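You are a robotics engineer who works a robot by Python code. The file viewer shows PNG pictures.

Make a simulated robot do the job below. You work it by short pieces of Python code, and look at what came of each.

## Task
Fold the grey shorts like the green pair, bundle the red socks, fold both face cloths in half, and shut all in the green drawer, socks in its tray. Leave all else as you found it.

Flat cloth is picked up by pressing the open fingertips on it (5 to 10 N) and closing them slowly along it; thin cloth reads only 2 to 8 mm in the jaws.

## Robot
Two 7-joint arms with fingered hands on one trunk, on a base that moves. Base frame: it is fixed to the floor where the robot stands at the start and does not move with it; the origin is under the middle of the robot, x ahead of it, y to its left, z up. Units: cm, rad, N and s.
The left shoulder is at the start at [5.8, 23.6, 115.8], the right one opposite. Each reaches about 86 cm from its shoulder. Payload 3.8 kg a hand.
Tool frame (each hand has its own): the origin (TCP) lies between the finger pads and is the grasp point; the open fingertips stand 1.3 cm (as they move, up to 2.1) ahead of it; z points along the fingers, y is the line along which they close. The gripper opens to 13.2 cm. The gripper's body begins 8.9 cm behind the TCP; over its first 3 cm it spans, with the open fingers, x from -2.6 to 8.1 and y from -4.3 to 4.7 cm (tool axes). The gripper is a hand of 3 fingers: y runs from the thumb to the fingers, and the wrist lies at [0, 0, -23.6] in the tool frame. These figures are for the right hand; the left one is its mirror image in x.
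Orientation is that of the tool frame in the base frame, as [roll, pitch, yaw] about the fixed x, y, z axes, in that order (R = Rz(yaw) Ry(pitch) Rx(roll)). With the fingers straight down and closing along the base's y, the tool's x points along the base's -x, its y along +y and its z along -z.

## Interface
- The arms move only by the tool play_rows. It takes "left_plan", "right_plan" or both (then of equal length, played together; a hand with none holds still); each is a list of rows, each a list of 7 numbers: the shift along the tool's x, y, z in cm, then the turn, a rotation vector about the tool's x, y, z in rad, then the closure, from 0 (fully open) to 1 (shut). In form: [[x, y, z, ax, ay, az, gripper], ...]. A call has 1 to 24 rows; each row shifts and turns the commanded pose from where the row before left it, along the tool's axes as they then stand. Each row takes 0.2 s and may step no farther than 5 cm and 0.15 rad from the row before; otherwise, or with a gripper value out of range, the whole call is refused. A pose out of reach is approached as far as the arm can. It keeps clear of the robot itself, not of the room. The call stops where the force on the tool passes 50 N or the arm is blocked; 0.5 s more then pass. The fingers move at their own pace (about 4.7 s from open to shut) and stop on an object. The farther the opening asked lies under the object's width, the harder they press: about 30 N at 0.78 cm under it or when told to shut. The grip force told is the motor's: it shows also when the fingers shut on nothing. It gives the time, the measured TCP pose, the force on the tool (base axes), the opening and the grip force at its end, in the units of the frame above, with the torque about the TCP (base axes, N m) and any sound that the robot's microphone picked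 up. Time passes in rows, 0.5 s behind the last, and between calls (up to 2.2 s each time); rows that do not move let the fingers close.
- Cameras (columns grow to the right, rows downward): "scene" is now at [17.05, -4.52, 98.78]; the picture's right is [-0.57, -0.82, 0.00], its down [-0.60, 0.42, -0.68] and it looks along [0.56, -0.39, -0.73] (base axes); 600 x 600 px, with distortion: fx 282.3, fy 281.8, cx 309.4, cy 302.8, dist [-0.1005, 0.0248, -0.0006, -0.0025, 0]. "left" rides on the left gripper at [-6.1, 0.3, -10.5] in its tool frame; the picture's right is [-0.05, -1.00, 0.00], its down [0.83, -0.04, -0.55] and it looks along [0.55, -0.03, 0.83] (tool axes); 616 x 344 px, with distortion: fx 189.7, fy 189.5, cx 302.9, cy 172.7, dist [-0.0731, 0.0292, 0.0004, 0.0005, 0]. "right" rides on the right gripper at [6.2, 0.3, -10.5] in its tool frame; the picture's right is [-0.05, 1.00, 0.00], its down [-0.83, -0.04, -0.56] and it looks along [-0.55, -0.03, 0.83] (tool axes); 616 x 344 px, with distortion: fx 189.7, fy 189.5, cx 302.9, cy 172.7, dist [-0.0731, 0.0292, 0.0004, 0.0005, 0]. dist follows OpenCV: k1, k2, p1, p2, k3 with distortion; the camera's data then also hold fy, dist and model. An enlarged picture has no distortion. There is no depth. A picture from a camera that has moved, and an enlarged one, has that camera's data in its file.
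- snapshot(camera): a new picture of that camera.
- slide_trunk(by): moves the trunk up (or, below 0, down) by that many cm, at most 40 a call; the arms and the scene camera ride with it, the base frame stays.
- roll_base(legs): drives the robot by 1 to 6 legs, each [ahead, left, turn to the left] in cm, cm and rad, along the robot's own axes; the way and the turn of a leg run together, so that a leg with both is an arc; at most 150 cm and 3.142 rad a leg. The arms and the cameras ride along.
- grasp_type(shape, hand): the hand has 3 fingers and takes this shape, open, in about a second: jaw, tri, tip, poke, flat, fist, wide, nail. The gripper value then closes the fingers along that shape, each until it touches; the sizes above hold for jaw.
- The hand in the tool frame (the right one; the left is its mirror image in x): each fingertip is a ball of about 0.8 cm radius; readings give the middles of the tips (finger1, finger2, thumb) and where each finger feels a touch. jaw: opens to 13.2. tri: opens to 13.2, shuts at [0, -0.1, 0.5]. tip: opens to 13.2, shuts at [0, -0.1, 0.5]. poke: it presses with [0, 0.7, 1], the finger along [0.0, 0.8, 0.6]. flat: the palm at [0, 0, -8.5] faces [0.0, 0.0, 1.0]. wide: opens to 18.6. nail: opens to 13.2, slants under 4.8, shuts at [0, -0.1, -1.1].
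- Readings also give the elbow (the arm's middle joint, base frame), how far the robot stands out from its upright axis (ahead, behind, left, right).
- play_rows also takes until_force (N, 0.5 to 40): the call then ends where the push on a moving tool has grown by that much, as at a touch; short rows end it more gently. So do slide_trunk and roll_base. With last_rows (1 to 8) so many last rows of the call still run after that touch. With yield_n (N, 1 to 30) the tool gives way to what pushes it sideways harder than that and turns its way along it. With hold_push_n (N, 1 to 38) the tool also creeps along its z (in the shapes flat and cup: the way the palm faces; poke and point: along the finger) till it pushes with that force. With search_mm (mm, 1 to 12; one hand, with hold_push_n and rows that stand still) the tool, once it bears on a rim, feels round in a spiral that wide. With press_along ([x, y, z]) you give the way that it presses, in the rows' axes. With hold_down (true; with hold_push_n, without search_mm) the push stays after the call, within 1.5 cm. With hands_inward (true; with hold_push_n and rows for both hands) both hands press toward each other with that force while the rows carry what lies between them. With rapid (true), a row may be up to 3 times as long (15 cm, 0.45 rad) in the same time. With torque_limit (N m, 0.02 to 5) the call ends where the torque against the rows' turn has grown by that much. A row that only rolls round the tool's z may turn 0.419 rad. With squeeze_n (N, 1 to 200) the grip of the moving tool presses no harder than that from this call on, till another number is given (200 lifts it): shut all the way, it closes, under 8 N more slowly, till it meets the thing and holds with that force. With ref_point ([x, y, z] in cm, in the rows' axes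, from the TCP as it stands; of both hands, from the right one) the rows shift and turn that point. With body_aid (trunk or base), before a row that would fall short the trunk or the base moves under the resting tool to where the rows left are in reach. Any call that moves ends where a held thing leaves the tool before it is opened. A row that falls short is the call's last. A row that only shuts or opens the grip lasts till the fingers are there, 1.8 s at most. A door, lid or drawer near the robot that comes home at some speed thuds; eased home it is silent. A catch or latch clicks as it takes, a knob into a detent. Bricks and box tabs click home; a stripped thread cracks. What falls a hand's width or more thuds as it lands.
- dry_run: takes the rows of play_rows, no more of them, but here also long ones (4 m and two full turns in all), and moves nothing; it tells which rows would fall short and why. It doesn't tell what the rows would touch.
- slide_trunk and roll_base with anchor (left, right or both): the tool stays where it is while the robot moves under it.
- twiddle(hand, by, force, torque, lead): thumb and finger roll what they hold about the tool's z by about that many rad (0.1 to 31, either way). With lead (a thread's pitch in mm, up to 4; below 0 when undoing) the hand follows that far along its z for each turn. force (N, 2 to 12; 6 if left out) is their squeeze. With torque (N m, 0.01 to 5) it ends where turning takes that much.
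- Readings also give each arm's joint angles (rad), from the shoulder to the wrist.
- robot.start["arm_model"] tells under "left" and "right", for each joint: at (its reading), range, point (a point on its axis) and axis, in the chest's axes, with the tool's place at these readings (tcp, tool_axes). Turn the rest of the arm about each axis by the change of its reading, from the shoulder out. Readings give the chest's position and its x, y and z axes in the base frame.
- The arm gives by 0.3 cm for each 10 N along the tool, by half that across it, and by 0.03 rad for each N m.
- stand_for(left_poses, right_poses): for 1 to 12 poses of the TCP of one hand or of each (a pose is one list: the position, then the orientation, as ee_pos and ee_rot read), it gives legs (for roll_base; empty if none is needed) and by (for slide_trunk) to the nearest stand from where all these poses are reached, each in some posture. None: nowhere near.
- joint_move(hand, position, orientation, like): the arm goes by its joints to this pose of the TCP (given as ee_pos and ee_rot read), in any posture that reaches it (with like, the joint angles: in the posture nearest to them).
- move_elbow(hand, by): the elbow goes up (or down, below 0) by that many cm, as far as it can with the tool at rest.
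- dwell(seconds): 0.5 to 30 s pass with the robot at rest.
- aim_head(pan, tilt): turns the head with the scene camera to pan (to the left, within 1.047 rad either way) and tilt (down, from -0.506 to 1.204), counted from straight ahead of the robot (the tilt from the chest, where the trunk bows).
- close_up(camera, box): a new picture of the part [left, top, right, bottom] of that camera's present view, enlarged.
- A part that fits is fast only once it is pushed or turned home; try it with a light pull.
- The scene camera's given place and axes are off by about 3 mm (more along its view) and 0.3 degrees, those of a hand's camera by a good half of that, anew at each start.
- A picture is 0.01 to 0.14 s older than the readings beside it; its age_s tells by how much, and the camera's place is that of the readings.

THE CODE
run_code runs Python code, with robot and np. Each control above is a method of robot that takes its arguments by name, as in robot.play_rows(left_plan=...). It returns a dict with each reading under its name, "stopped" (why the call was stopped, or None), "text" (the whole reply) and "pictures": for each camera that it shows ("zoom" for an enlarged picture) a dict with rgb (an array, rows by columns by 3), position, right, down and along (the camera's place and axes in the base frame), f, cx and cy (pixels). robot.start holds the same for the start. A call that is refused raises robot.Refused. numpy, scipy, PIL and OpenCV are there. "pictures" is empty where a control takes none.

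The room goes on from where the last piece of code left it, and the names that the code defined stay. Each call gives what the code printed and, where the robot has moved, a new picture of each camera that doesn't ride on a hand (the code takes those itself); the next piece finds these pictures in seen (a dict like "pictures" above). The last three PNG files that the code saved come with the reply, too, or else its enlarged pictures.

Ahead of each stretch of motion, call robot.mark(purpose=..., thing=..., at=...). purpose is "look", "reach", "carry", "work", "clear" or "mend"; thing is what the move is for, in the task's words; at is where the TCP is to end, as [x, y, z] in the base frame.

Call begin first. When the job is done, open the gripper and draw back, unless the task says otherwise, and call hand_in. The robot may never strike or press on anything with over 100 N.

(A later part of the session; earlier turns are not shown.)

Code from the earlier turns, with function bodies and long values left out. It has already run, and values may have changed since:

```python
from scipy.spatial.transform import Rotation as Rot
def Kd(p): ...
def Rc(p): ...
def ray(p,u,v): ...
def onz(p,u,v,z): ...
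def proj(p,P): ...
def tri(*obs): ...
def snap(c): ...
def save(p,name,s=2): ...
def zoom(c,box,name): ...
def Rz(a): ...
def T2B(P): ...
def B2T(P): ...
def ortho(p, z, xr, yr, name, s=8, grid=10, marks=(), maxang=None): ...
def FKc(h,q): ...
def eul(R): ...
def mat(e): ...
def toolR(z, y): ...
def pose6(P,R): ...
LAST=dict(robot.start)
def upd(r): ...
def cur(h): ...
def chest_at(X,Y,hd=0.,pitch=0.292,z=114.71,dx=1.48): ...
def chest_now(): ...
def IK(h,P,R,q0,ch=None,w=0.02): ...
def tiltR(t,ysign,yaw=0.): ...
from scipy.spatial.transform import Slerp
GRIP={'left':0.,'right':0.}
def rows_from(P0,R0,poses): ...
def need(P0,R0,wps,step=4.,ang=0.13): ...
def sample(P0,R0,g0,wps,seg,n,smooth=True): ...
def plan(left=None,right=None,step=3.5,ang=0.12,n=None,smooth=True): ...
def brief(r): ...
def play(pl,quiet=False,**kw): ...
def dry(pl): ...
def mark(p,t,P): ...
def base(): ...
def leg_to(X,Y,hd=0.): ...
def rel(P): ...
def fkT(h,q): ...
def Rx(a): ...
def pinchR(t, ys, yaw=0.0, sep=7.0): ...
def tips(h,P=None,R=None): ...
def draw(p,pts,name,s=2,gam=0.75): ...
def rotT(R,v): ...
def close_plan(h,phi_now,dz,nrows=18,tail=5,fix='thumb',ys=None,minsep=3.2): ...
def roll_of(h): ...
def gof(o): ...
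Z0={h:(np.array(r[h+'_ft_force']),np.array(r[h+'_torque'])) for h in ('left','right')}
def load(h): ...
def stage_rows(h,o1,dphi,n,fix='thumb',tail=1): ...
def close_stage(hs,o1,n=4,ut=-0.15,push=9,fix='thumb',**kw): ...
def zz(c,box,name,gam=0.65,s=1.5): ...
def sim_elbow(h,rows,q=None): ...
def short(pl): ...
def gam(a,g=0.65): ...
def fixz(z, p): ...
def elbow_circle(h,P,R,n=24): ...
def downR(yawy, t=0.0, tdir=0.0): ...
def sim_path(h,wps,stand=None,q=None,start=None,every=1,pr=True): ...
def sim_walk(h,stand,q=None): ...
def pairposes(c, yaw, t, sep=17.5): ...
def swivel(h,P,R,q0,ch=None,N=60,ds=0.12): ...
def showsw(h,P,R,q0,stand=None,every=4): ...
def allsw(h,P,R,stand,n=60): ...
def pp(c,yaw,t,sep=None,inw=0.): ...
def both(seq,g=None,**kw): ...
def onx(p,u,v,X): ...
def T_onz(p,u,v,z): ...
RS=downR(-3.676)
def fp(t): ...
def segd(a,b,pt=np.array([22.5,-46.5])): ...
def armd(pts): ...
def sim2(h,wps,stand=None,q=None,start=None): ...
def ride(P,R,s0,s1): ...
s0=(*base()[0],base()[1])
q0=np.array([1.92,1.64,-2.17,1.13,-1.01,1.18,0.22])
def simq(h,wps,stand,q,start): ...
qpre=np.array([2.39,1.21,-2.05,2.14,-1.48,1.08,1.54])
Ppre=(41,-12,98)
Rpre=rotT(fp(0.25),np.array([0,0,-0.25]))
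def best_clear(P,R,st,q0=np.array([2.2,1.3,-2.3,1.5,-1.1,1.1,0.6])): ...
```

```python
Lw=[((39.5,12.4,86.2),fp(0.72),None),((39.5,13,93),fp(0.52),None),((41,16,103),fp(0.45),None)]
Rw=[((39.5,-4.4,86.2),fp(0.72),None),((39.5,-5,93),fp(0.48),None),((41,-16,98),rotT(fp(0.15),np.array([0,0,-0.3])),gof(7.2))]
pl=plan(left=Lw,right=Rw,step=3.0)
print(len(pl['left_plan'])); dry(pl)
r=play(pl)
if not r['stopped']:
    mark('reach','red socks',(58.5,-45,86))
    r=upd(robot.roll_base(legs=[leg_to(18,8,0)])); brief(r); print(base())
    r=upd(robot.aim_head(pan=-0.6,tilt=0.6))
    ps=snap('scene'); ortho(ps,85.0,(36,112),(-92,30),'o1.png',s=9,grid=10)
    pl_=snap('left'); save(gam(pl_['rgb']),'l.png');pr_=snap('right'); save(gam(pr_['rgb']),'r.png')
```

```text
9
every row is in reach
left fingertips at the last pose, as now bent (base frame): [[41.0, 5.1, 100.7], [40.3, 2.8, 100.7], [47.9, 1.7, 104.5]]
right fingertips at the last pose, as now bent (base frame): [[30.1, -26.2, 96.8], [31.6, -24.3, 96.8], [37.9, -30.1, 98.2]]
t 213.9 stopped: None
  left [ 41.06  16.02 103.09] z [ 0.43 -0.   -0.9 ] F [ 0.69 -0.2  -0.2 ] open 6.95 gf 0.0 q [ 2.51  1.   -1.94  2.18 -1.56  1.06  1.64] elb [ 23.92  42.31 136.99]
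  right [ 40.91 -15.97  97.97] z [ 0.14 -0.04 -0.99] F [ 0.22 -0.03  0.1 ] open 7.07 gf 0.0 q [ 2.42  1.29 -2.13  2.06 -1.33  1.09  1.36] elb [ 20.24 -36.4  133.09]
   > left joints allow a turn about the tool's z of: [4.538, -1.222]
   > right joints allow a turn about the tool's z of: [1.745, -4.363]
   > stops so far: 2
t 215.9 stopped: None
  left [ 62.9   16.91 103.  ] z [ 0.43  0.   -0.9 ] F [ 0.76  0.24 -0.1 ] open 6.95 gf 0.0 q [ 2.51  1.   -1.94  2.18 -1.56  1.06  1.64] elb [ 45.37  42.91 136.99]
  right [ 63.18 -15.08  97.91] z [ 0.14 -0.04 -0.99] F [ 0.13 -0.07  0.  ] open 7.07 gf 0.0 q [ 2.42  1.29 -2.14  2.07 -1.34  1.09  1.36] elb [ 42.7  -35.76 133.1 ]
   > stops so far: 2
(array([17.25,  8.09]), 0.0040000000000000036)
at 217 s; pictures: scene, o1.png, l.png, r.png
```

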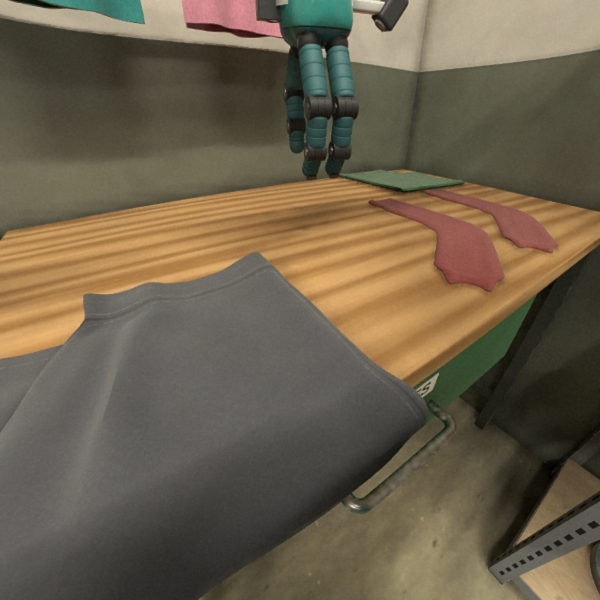

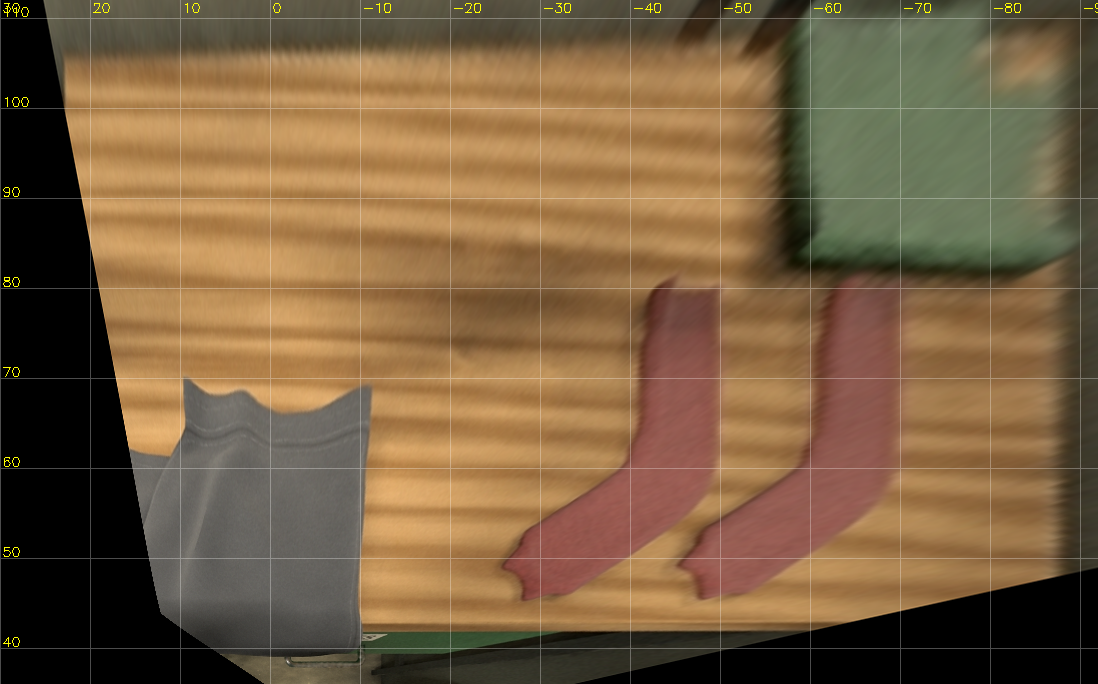

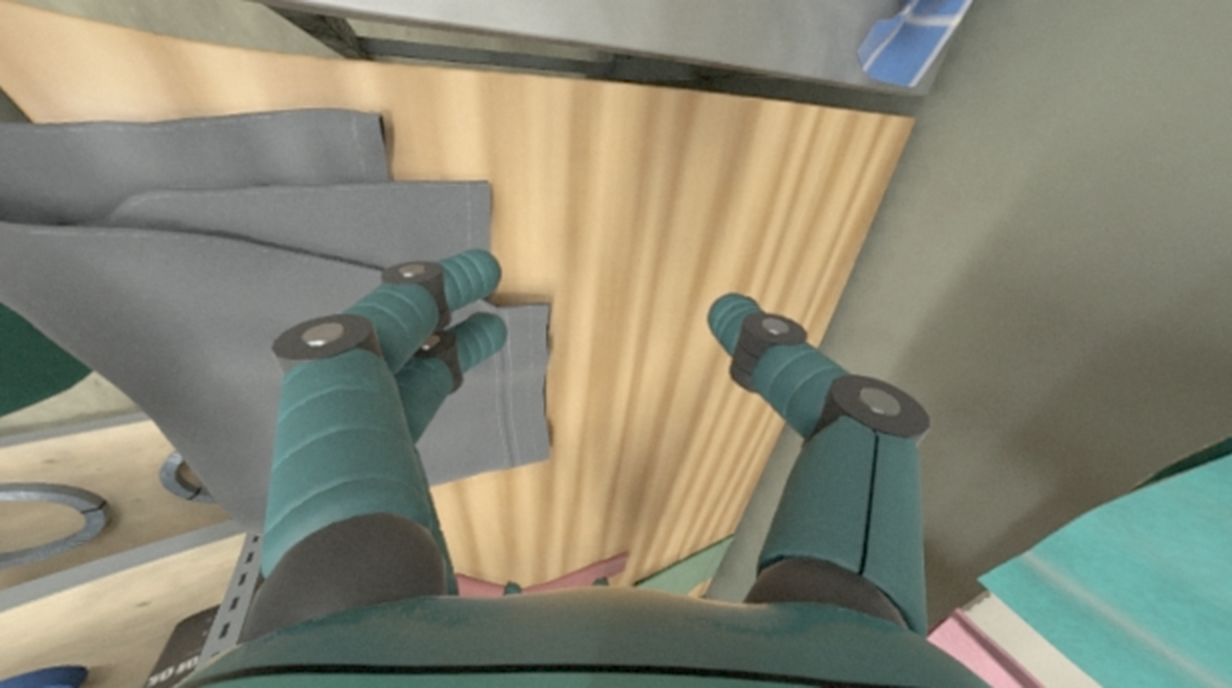

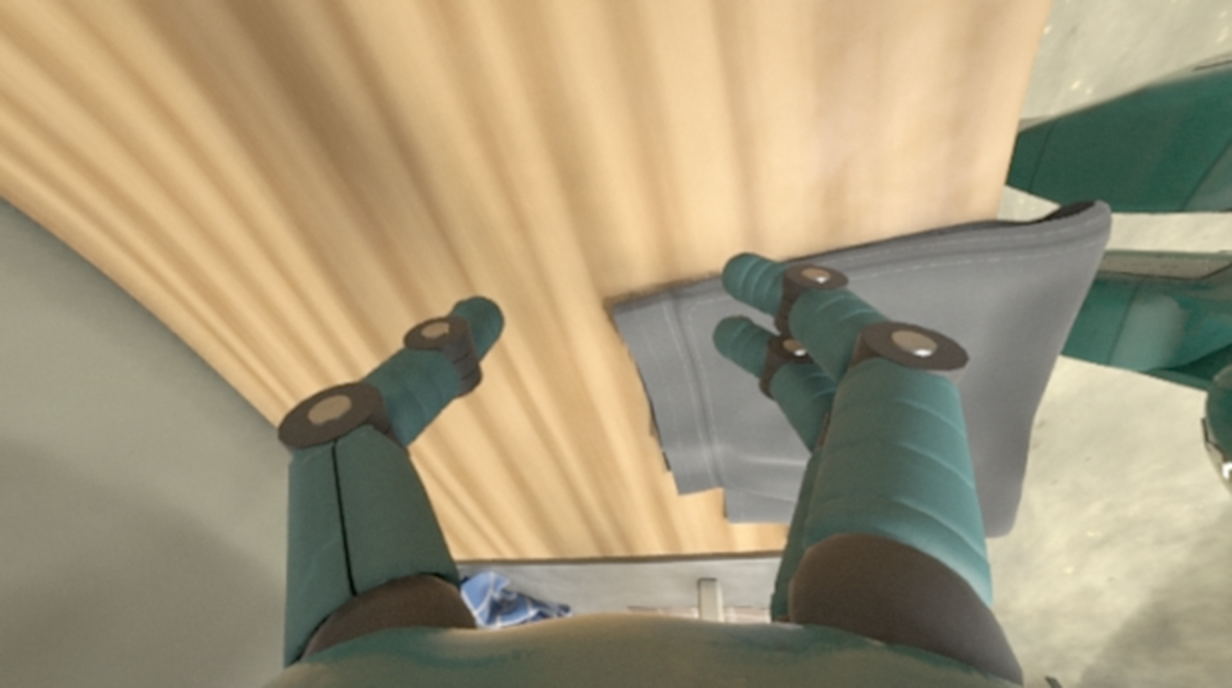

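```python
ortho(pl_,85.3,(34,80),(-20,30),'o2.png',s=14,grid=10)
wp=[((61,-35,96),RS,gof(6.5)),((59,-44,90),RS,gof(6.5))]
q=sim2('right',wp+[((58.6,-44.2,86),RS)])
pl=plan(right=wp,step=3.5); dry(pl)
r=play(pl)
pr_=snap('right'); save(gam(pr_['rgb']),'r.png'); ortho(pr_,84.8,(40,90),(-62,-18),'o1.png',s=16,grid=5)
```

```text
r [ 61. -35.  96.] elb [ 34. -44. 128.] rack 11.4 err 0.00 [ 2.37  1.69 -2.26  1.83 -1.26  1.25  0.95]
r [ 59. -44.  90.] elb [ 32. -46. 126.] rack 9.2 err 0.00 [ 2.23  1.78 -2.34  1.68 -1.27  1.12  0.69]
r [ 58.6 -44.2  86. ] elb [ 33. -45. 125.] rack 9.8 err 0.00 [ 2.13  1.73 -2.37  1.67 -1.25  0.98  0.69]
every row is in reach
right fingertips at the last pose, as now bent (base frame): [[39.1, -57.3, 89.4], [40.9, -55.7, 89.4], [45.9, -63.1, 89.5]]
t 219.5 stopped: None
  left [ 62.89  16.96 103.06] z [ 0.43  0.   -0.9 ] F [ 0.56 -0.45  0.  ] open 6.95 gf 0.0 q [ 2.52  1.   -1.94  2.18 -1.56  1.06  1.64] elb [ 45.45  42.94 137.02]
  right [ 58.96 -44.    89.97] z [-0.  0. -1.] F [ 0.25 -0.13  0.1 ] open 6.38 gf 0.1 q [ 2.1   1.79 -2.19  1.69 -1.29  1.15  0.7 ] elb [ 31.52 -45.82 125.11]
   > right joints allow a turn about the tool's z of: [2.269, -3.665]
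   > stops so far: 2
at 219 s; pictures: scene, o2.png, r.png, o1.png
```

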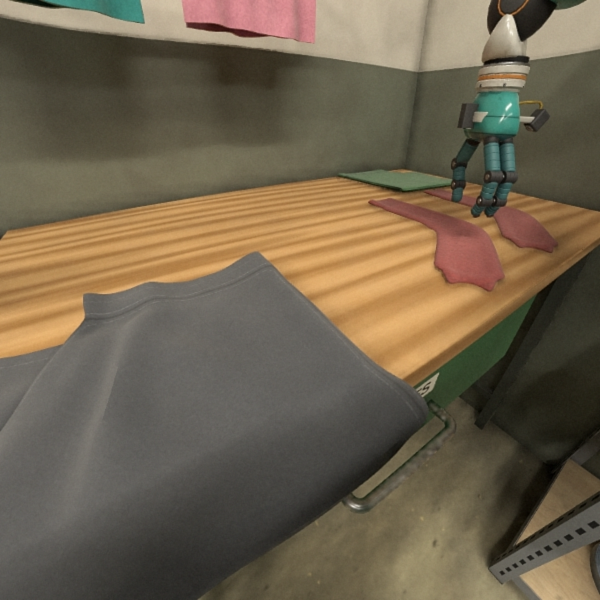

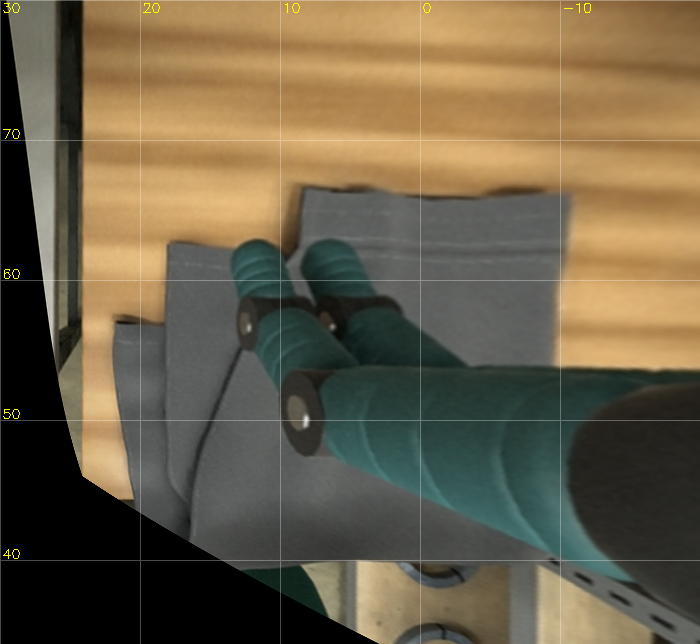

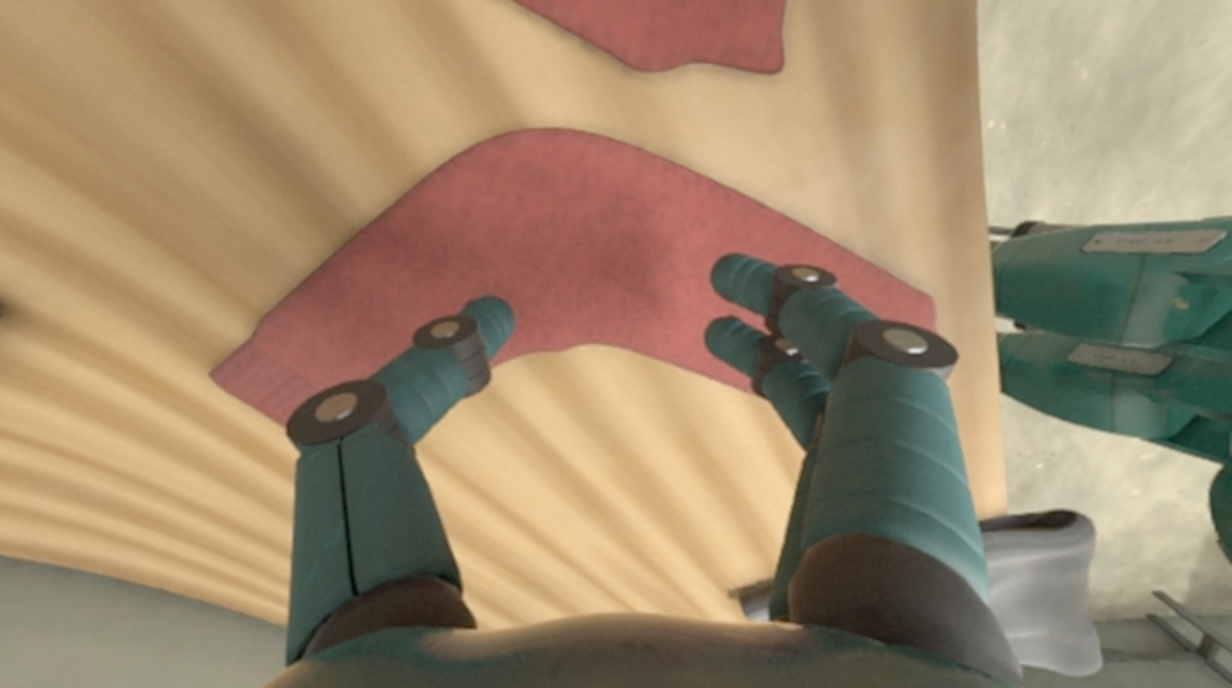

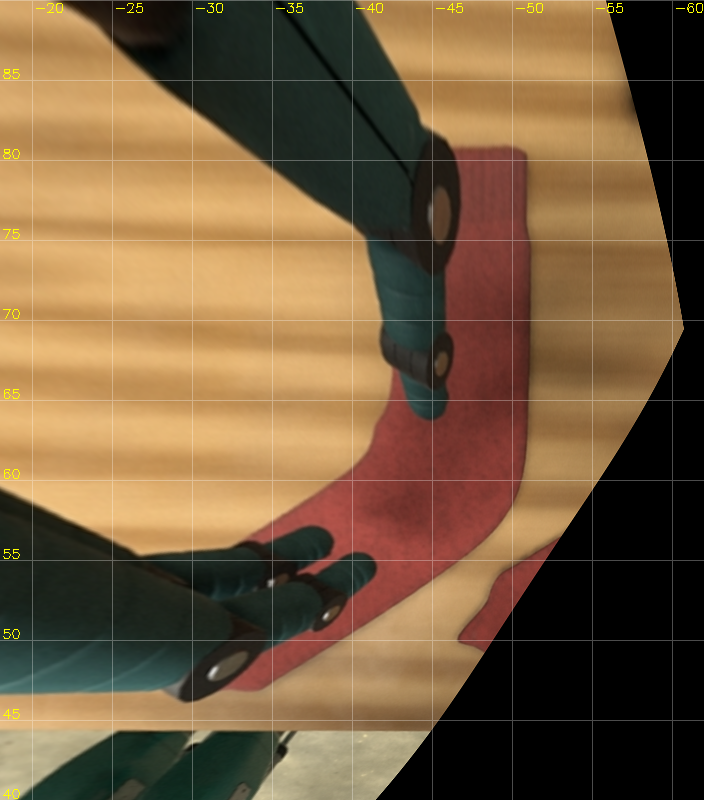

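```python
RS=downR(-3.64)
Z0['right']=(np.array(LAST['right_ft_force']),np.array(LAST['right_torque']))
r=play(plan(right=[((59.7,-45.2,88),RS,None),((59.7,-45.2,86.6),RS,None)],n=4),quiet=True)
mark('work','red socks',(62,-46.5,85.8))
g=GRIP['right']
rows=[[0,0,0.35,0,0,0,g],[0,0,0.2,0,0,0,g]]+[[0,0,0,0,0,0,g]]*4
r=play({'right_plan':rows},hold_push_n=8); print(load('right'))
r=close_stage(['right'],4.0,n=5,push=8)
pr_=snap('right'); save(gam(pr_['rgb']),'r.png')
```

```text
t 222.1 stopped: None
  left [ 62.83  16.98 103.03] z [ 0.43  0.   -0.9 ] F [0.82 0.05 0.1 ] open 6.95 gf 0.1 q [ 2.51  1.   -1.94  2.18 -1.56  1.06  1.64] elb [ 45.45  42.94 137.02]
  right [ 59.74 -45.22  85.82] z [-0. -0. -1.] F [-0.97 -1.25  9.5 ] open 6.42 gf 0.0 q [ 1.98  1.71 -2.2   1.61 -1.24  1.01  0.62] elb [ 33.96 -45.23 124.4 ]
   > left_mean force: [0.65, -0.42, 0.12]
   > right_mean force: [-1.39, -0.9, 9.84]
   > right joints allow a turn about the tool's z of: [2.443, -3.491]
   > stops so far: 2
(np.float64(9.4), np.float64(0.05344228627592584), np.float64(7.9898044834876965))
right o 4.03 gf 0.0 load [10.9  -0.29  5.43] roll -0.002 P [ 60.92 -45.77  85.78] q4 1.546 None
at 224 s; pictures: scene, r.png
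```

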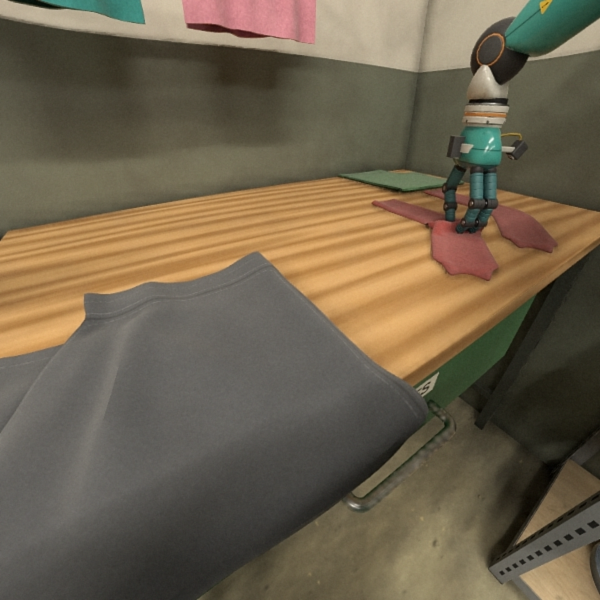

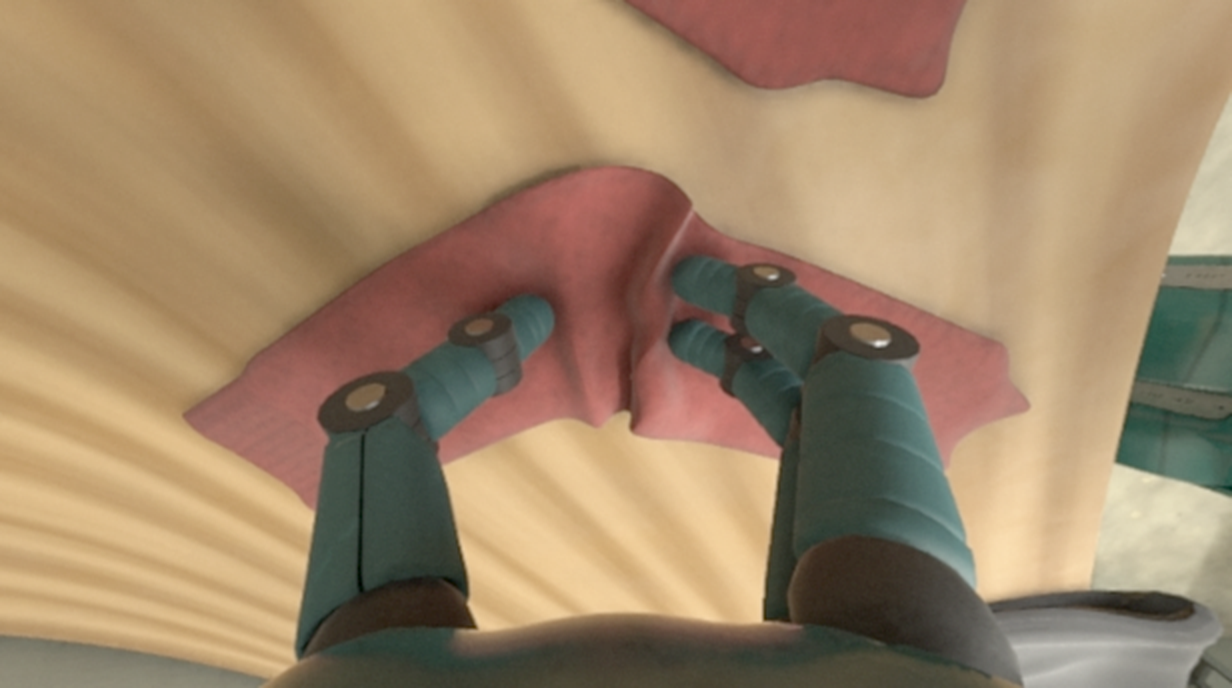

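```python
r=close_stage(['right'],1.8,n=4,push=8)
r=close_stage(['right'],0.0,n=4,push=7,squeeze_n=14)
pr_=snap('right'); save(gam(pr_['rgb']),'r0.png')
P,R=cur('right')
wp=[(P+[0.3,0.2,5],RS,None),(P+[1.5,2,15],RS,None),((68,-37,107.5),RS,None)]
q=sim2('right',wp)
r=play(plan(right=wp,step=2.5))
pr_=snap('right'); save(gam(pr_['rgb']),'r.png')
```

```text
right o 1.56 gf 3.0 load [10.7   0.21  2.14] roll -0.006 P [ 61.67 -46.29  85.61] q4 1.501 None
right o 1.22 gf 13.8 load [ 6.7  -0.25  1.92] roll 0.014 P [ 62.51 -46.69  85.63] q4 1.428 None
r [ 62.81 -46.49  90.63] elb [ 35. -45. 125.] rack 12.3 err 0.00 [ 2.02  1.68 -2.14  1.46 -1.18  1.16  0.53]
r [ 64.01 -44.69 100.63] elb [ 34. -44. 127.] rack 11.7 err 0.00 [ 2.22  1.69 -2.06  1.43 -1.2   1.44  0.57]
r [ 68.  -37.  107.5] elb [ 38. -41. 130.] rack 12.8 err 0.00 [ 2.32  1.52 -1.99  1.37 -1.14  1.57  0.72]
t 229.6 stopped: None
  left [ 62.91  16.93 103.05] z [ 0.43  0.01 -0.9 ] F [ 0.72 -0.3   0.2 ] open 6.95 gf 0.0 q [ 2.52  1.   -1.94  2.18 -1.56  1.07  1.64] elb [ 45.46  42.94 136.9 ]
  right [ 68.03 -37.03 107.2 ] z [-0.  0. -1.] F [0. 0. 0.] open 1.14 gf 13.9 q [ 2.3   1.53 -1.97  1.38 -1.15  1.57  0.72] elb [ 38.52 -41.06 129.62]
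   > right joints allow a turn about the tool's z of: [2.269, -3.665]
   > stops so far: 2
at 230 s; pictures: scene, r0.png, r.png
```

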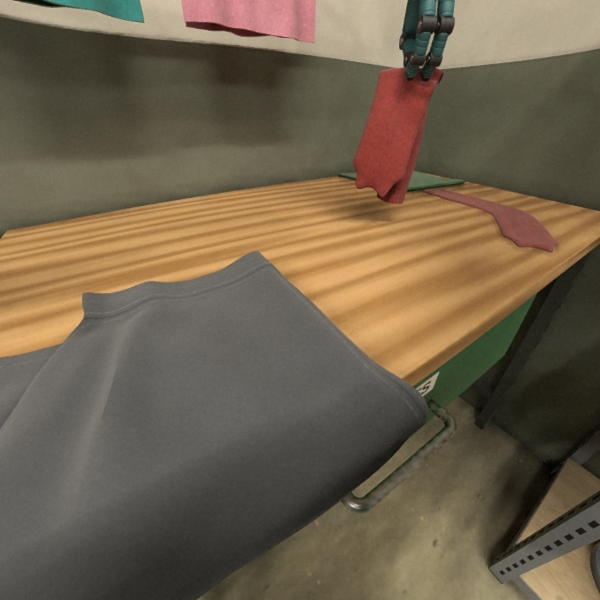

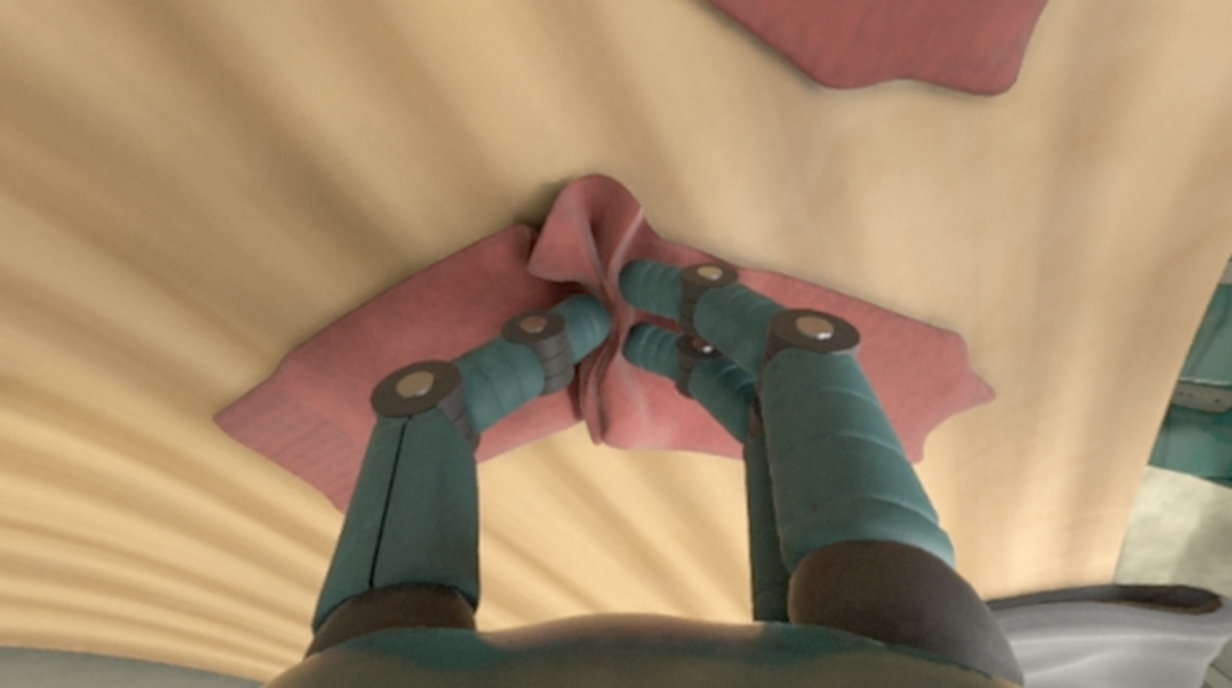

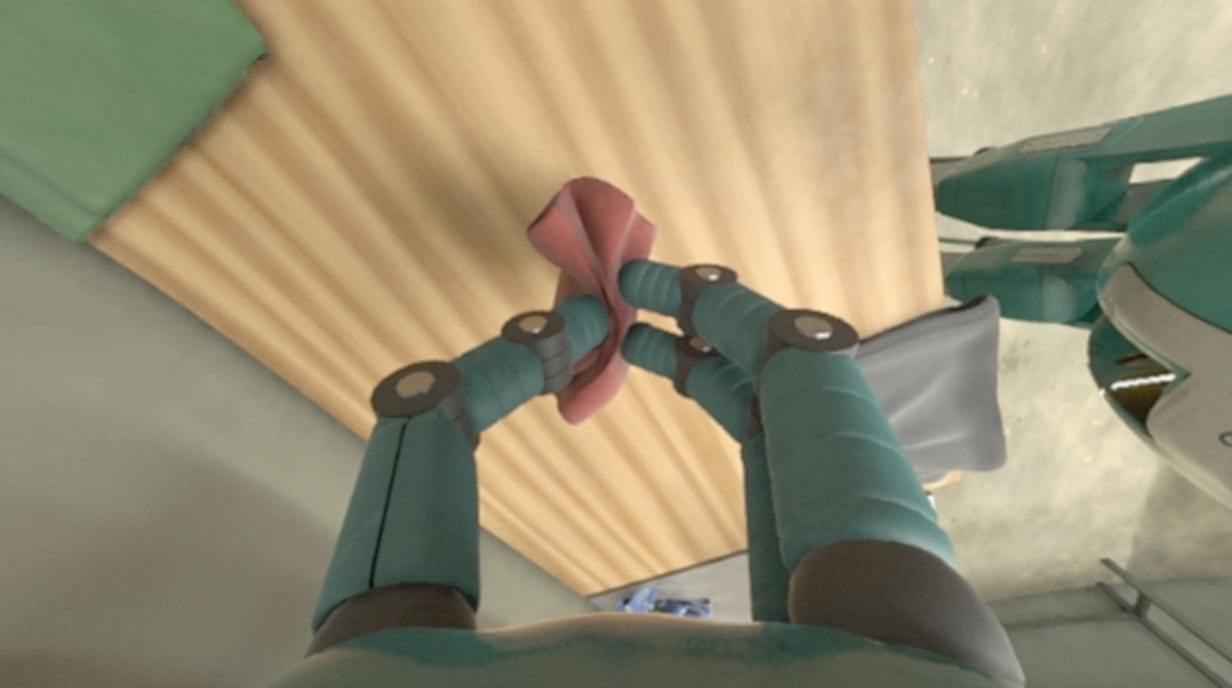

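```python
ps=snap('scene')
def onplane(p,u,v,P0,n):
    o,d=ray(p,u,v); o=B2T(o); d=B2T(d); n=np.array(n,float); return o+d*((np.array(P0)-o)@n)/(d@n)
P,R=cur('right'); dS=np.array([np.cos(-0.498),np.sin(-0.498),0])
for uv in [(357,187),(385,198),(403,203),(380,70),(441,72)]: print(uv,onplane(ps,*uv,P,dS))
def sockR(t): return downR(-3.64,t,-0.498)
F=np.array([63,-25,86.3])
wp=[(F+19.5*dS+[0,0,18.5],sockR(0.25),None),(F+15.5*dS+[0,0,15],sockR(0.35),None),(F+7*dS+[0,0,6.5],sockR(0.5),None),(F,sockR(0.6),None)]
q=sim2('right',wp)
mark('work','red socks',F)
r=play(plan(right=wp,step=2.2))
pr_=snap('right'); save(gam(pr_['rgb']),'r.png'); z=zz('scene',[250,150,470,310],'z1.png',0.6,1.5)
```

```text
(357, 187) [ 71.34 -30.95  90.77]
(385, 198) [ 68.91 -35.42  88.93]
(403, 203) [ 67.28 -38.42  88.06]
(380, 70) [ 70.34 -32.78 106.95]
(441, 72) [ 65.97 -40.83 107.15]
r [ 80.13 -34.31 104.8 ] elb [ 45. -36. 129.] rack 17.9 err 0.00 [ 2.19  1.26 -1.96  1.16 -1.25  1.3   0.76]
r [ 76.62 -32.4  101.3 ] elb [ 42. -39. 129.] rack 20.0 err 0.00 [ 2.23  1.4  -2.01  1.55 -1.45  1.15  1.05]
r [ 69.15 -28.34  92.8 ] elb [ 40. -41. 127.] rack 17.5 err 0.00 [ 2.15  1.5  -2.1   2.08 -1.97  1.05  1.66]
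r [ 63.  -25.   86.3] elb [ 43. -41. 124.] rack 17.7 err 0.00 [ 1.96  1.41 -2.13  2.34 -2.42  1.18  2.14]
t 235.6 stopped: None
  left [ 62.91  16.92 103.05] z [ 0.43  0.   -0.9 ] F [ 0.47 -0.17 -0.2 ] open 6.95 gf 0.0 q [ 2.51  1.   -1.94  2.18 -1.56  1.06  1.64] elb [ 45.45  42.94 137.02]
  right [ 62.95 -25.05  86.22] z [ 0.5  -0.27 -0.82] F [ 0.31 -0.32  0.3 ] open 1.03 gf 13.8 q [ 1.95  1.41 -2.13  2.33 -2.43  1.18  2.15] elb [ 42.54 -40.63 124.  ]
   > right joints allow a turn about the tool's z of: [1.047, -5.411]
   > stops so far: 2
at 236 s; pictures: scene, r.png, z1.png
```

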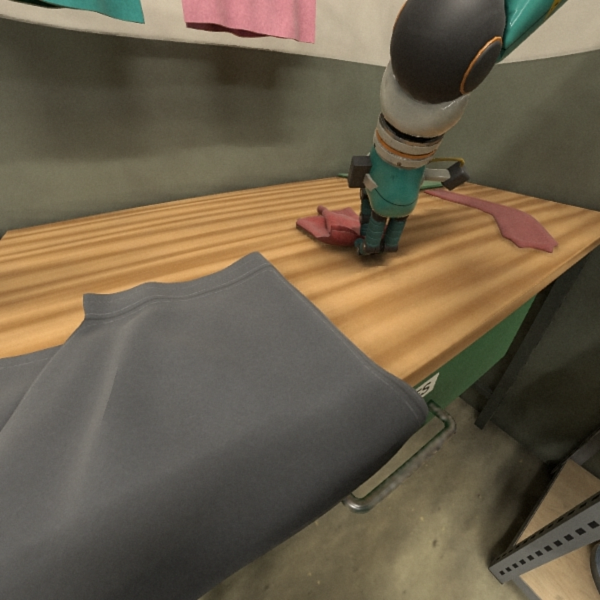

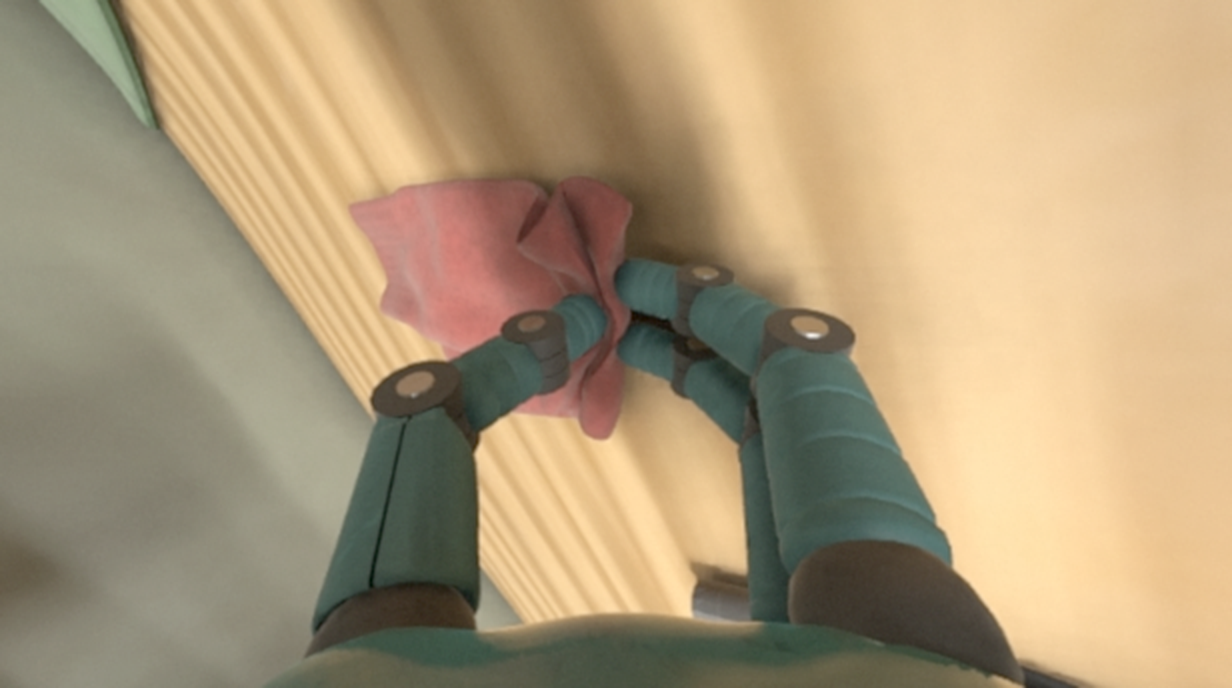

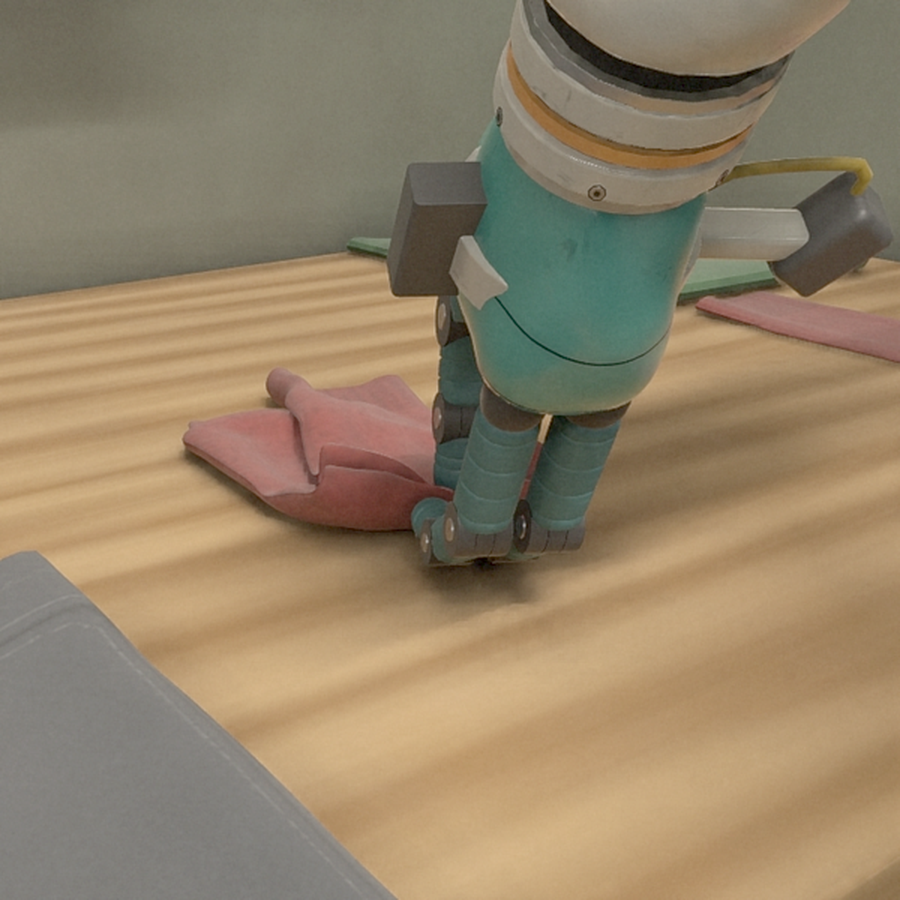

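```python
mark('clear','red socks',(61,-27,94))
P,R=cur('right'); yT=B2T(R[:,1]); zT=B2T(R[:,2])
P1=P-1.3*yT-0.8*dS+[0,0,0.1]
r=play(plan(right=[(P1,R,gof(3.5))],n=5,smooth=False),quiet=True)
mark('reach','red socks',(59.7,-65.2,86))
wp=[(P1-2.0*dS+[0,0,2.0],sockR(0.55),gof(5.5)),((62,-27,95),sockR(0.3),gof(6.5))]
r=play(plan(right=wp,step=2.5))
pr_=snap('right'); save(gam(pr_['rgb']),'r.png'); ortho(pr_,85.1,(50,95),(-45,-10),'o1.png',s=16,grid=5); z=zz('scene',[250,150,470,310],'z1.png',0.6,1.2)
```

```text
t 238.6 stopped: None
  left [ 62.9   16.9  103.01] z [ 0.43  0.   -0.9 ] F [ 0.85 -0.04  0.4 ] open 6.95 gf 0.0 q [ 2.52  1.   -1.94  2.18 -1.56  1.07  1.64] elb [ 45.44  42.95 136.92]
  right [ 62.09 -27.01  95.17] z [ 0.26 -0.14 -0.95] F [ 0.41 -0.29  0.1 ] open 6.42 gf 0.0 q [ 2.27  1.64 -2.09  2.2  -1.7   1.16  1.5 ] elb [ 35.76 -43.32 128.01]
   > right joints allow a turn about the tool's z of: [1.396, -4.538]
   > stops so far: 2
at 239 s; pictures: scene, r.png, o1.png, z1.png
```

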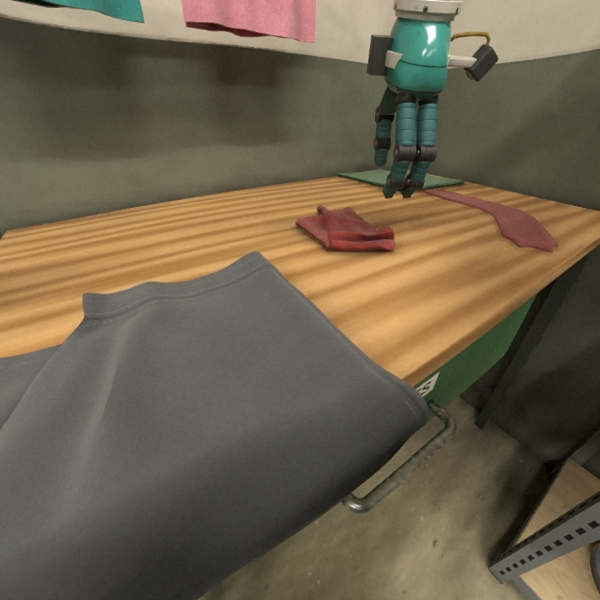

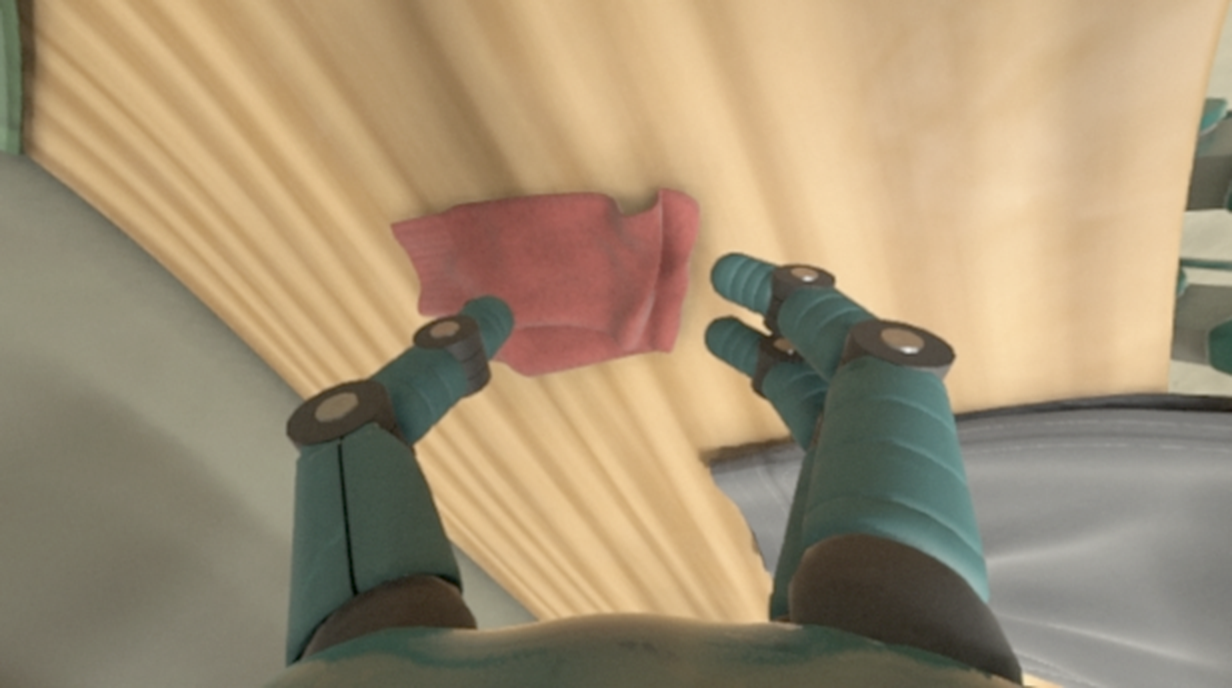

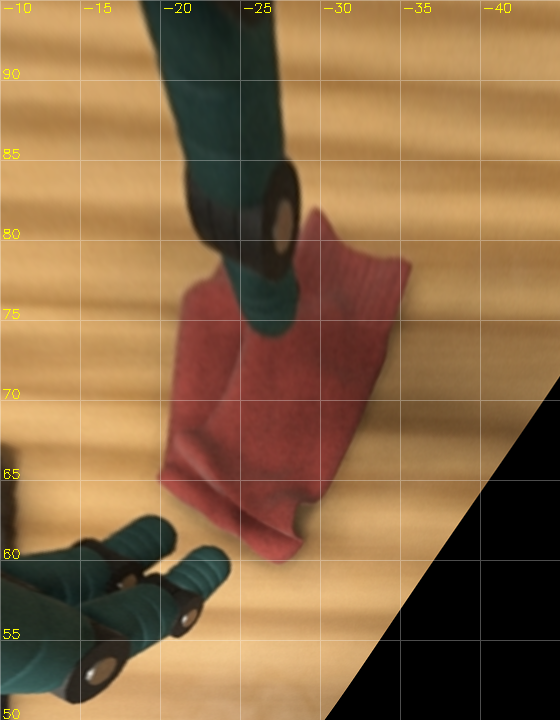

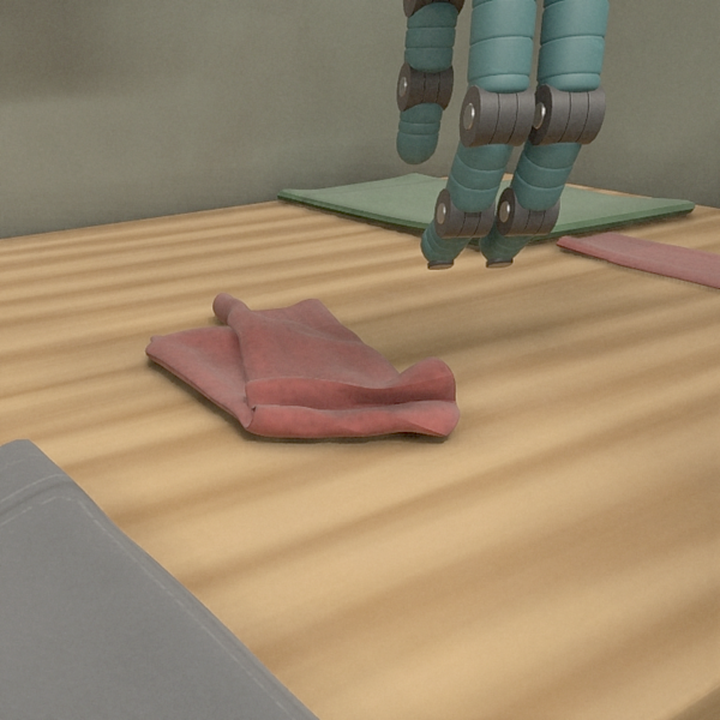

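```python
wp=[((62,-45,95),sockR(0.08),None),((59.6,-64.3,90),RS,None)]
q=sim2('right',wp+[((59.7,-65.2,85.8),RS),((62.5,-66.7,85.7),RS),((62.8,-64.5,92),RS),((64,-58,102),RS),((70,-45,107),RS)])
pl=plan(right=wp,step=3.5); dry(pl)
r=play(pl)
pr_=snap('right'); save(gam(pr_['rgb']),'r.png'); ortho(pr_,84.8,(40,90),(-82,-38),'o1.png',s=16,grid=5)
```

```text
r [ 62. -45.  95.] elb [ 31. -46. 126.] rack 8.5 err 0.00 [ 2.19  1.8  -2.14  1.64 -1.32  1.23  0.66]
r [ 59.6 -64.3  90. ] elb [ 38. -44. 120.] rack 8.8 err 0.00 [ 1.67  1.54 -2.12  0.68 -0.76  1.27 -0.19]
r [ 59.7 -65.2  85.8] elb [ 40. -44. 116.] rack 15.9 err 0.00 [ 1.49  1.44 -2.07  0.52 -0.64  1.25 -0.28]
r [ 62.5 -66.7  85.7] elb [ 43. -42. 112.] rack 19.0 err 1.32 [ 1.37  1.28 -1.9   0.19 -0.68  1.35 -0.35]
r [ 62.8 -64.5  92. ] elb [ 44. -41. 116.] rack 19.5 err 0.88 [ 1.52  1.31 -1.85  0.19 -0.84  1.5  -0.32]
r [ 64. -58. 102.] elb [ 47. -38. 120.] rack 21.5 err 1.88 [ 1.78  1.24 -1.99  0.06 -0.9   1.78 -0.28]
r [ 70. -45. 107.] elb [ 51. -31. 123.] rack 23.8 err 3.56 [ 1.97  1.02 -2.22  0.06 -0.75  1.92 -0.04]
every row is in reach
right fingertips at the last pose, as now bent (base frame): [[33.8, -77.2, 89.6], [35.5, -75.6, 89.6], [40.2, -82.2, 89.7]]
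t 241.2 stopped: None
  left [ 62.89  16.91 103.06] z [ 0.43  0.   -0.9 ] F [0.73 0.02 0.  ] open 6.95 gf 0.0 q [ 2.52  1.   -1.94  2.18 -1.56  1.07  1.64] elb [ 45.44  42.95 136.92]
  right [ 59.59 -64.27  90.15] z [-0. -0. -1.] F [0.79 0.15 0.1 ] open 6.42 gf 0.1 q [ 1.68  1.55 -2.11  0.68 -0.78  1.28 -0.19] elb [ 38.35 -44.28 120.38]
   > right joints allow a turn about the tool's z of: [3.142, -2.793]
   > stops so far: 2
at 241 s; pictures: scene, r.png, o1.png
```

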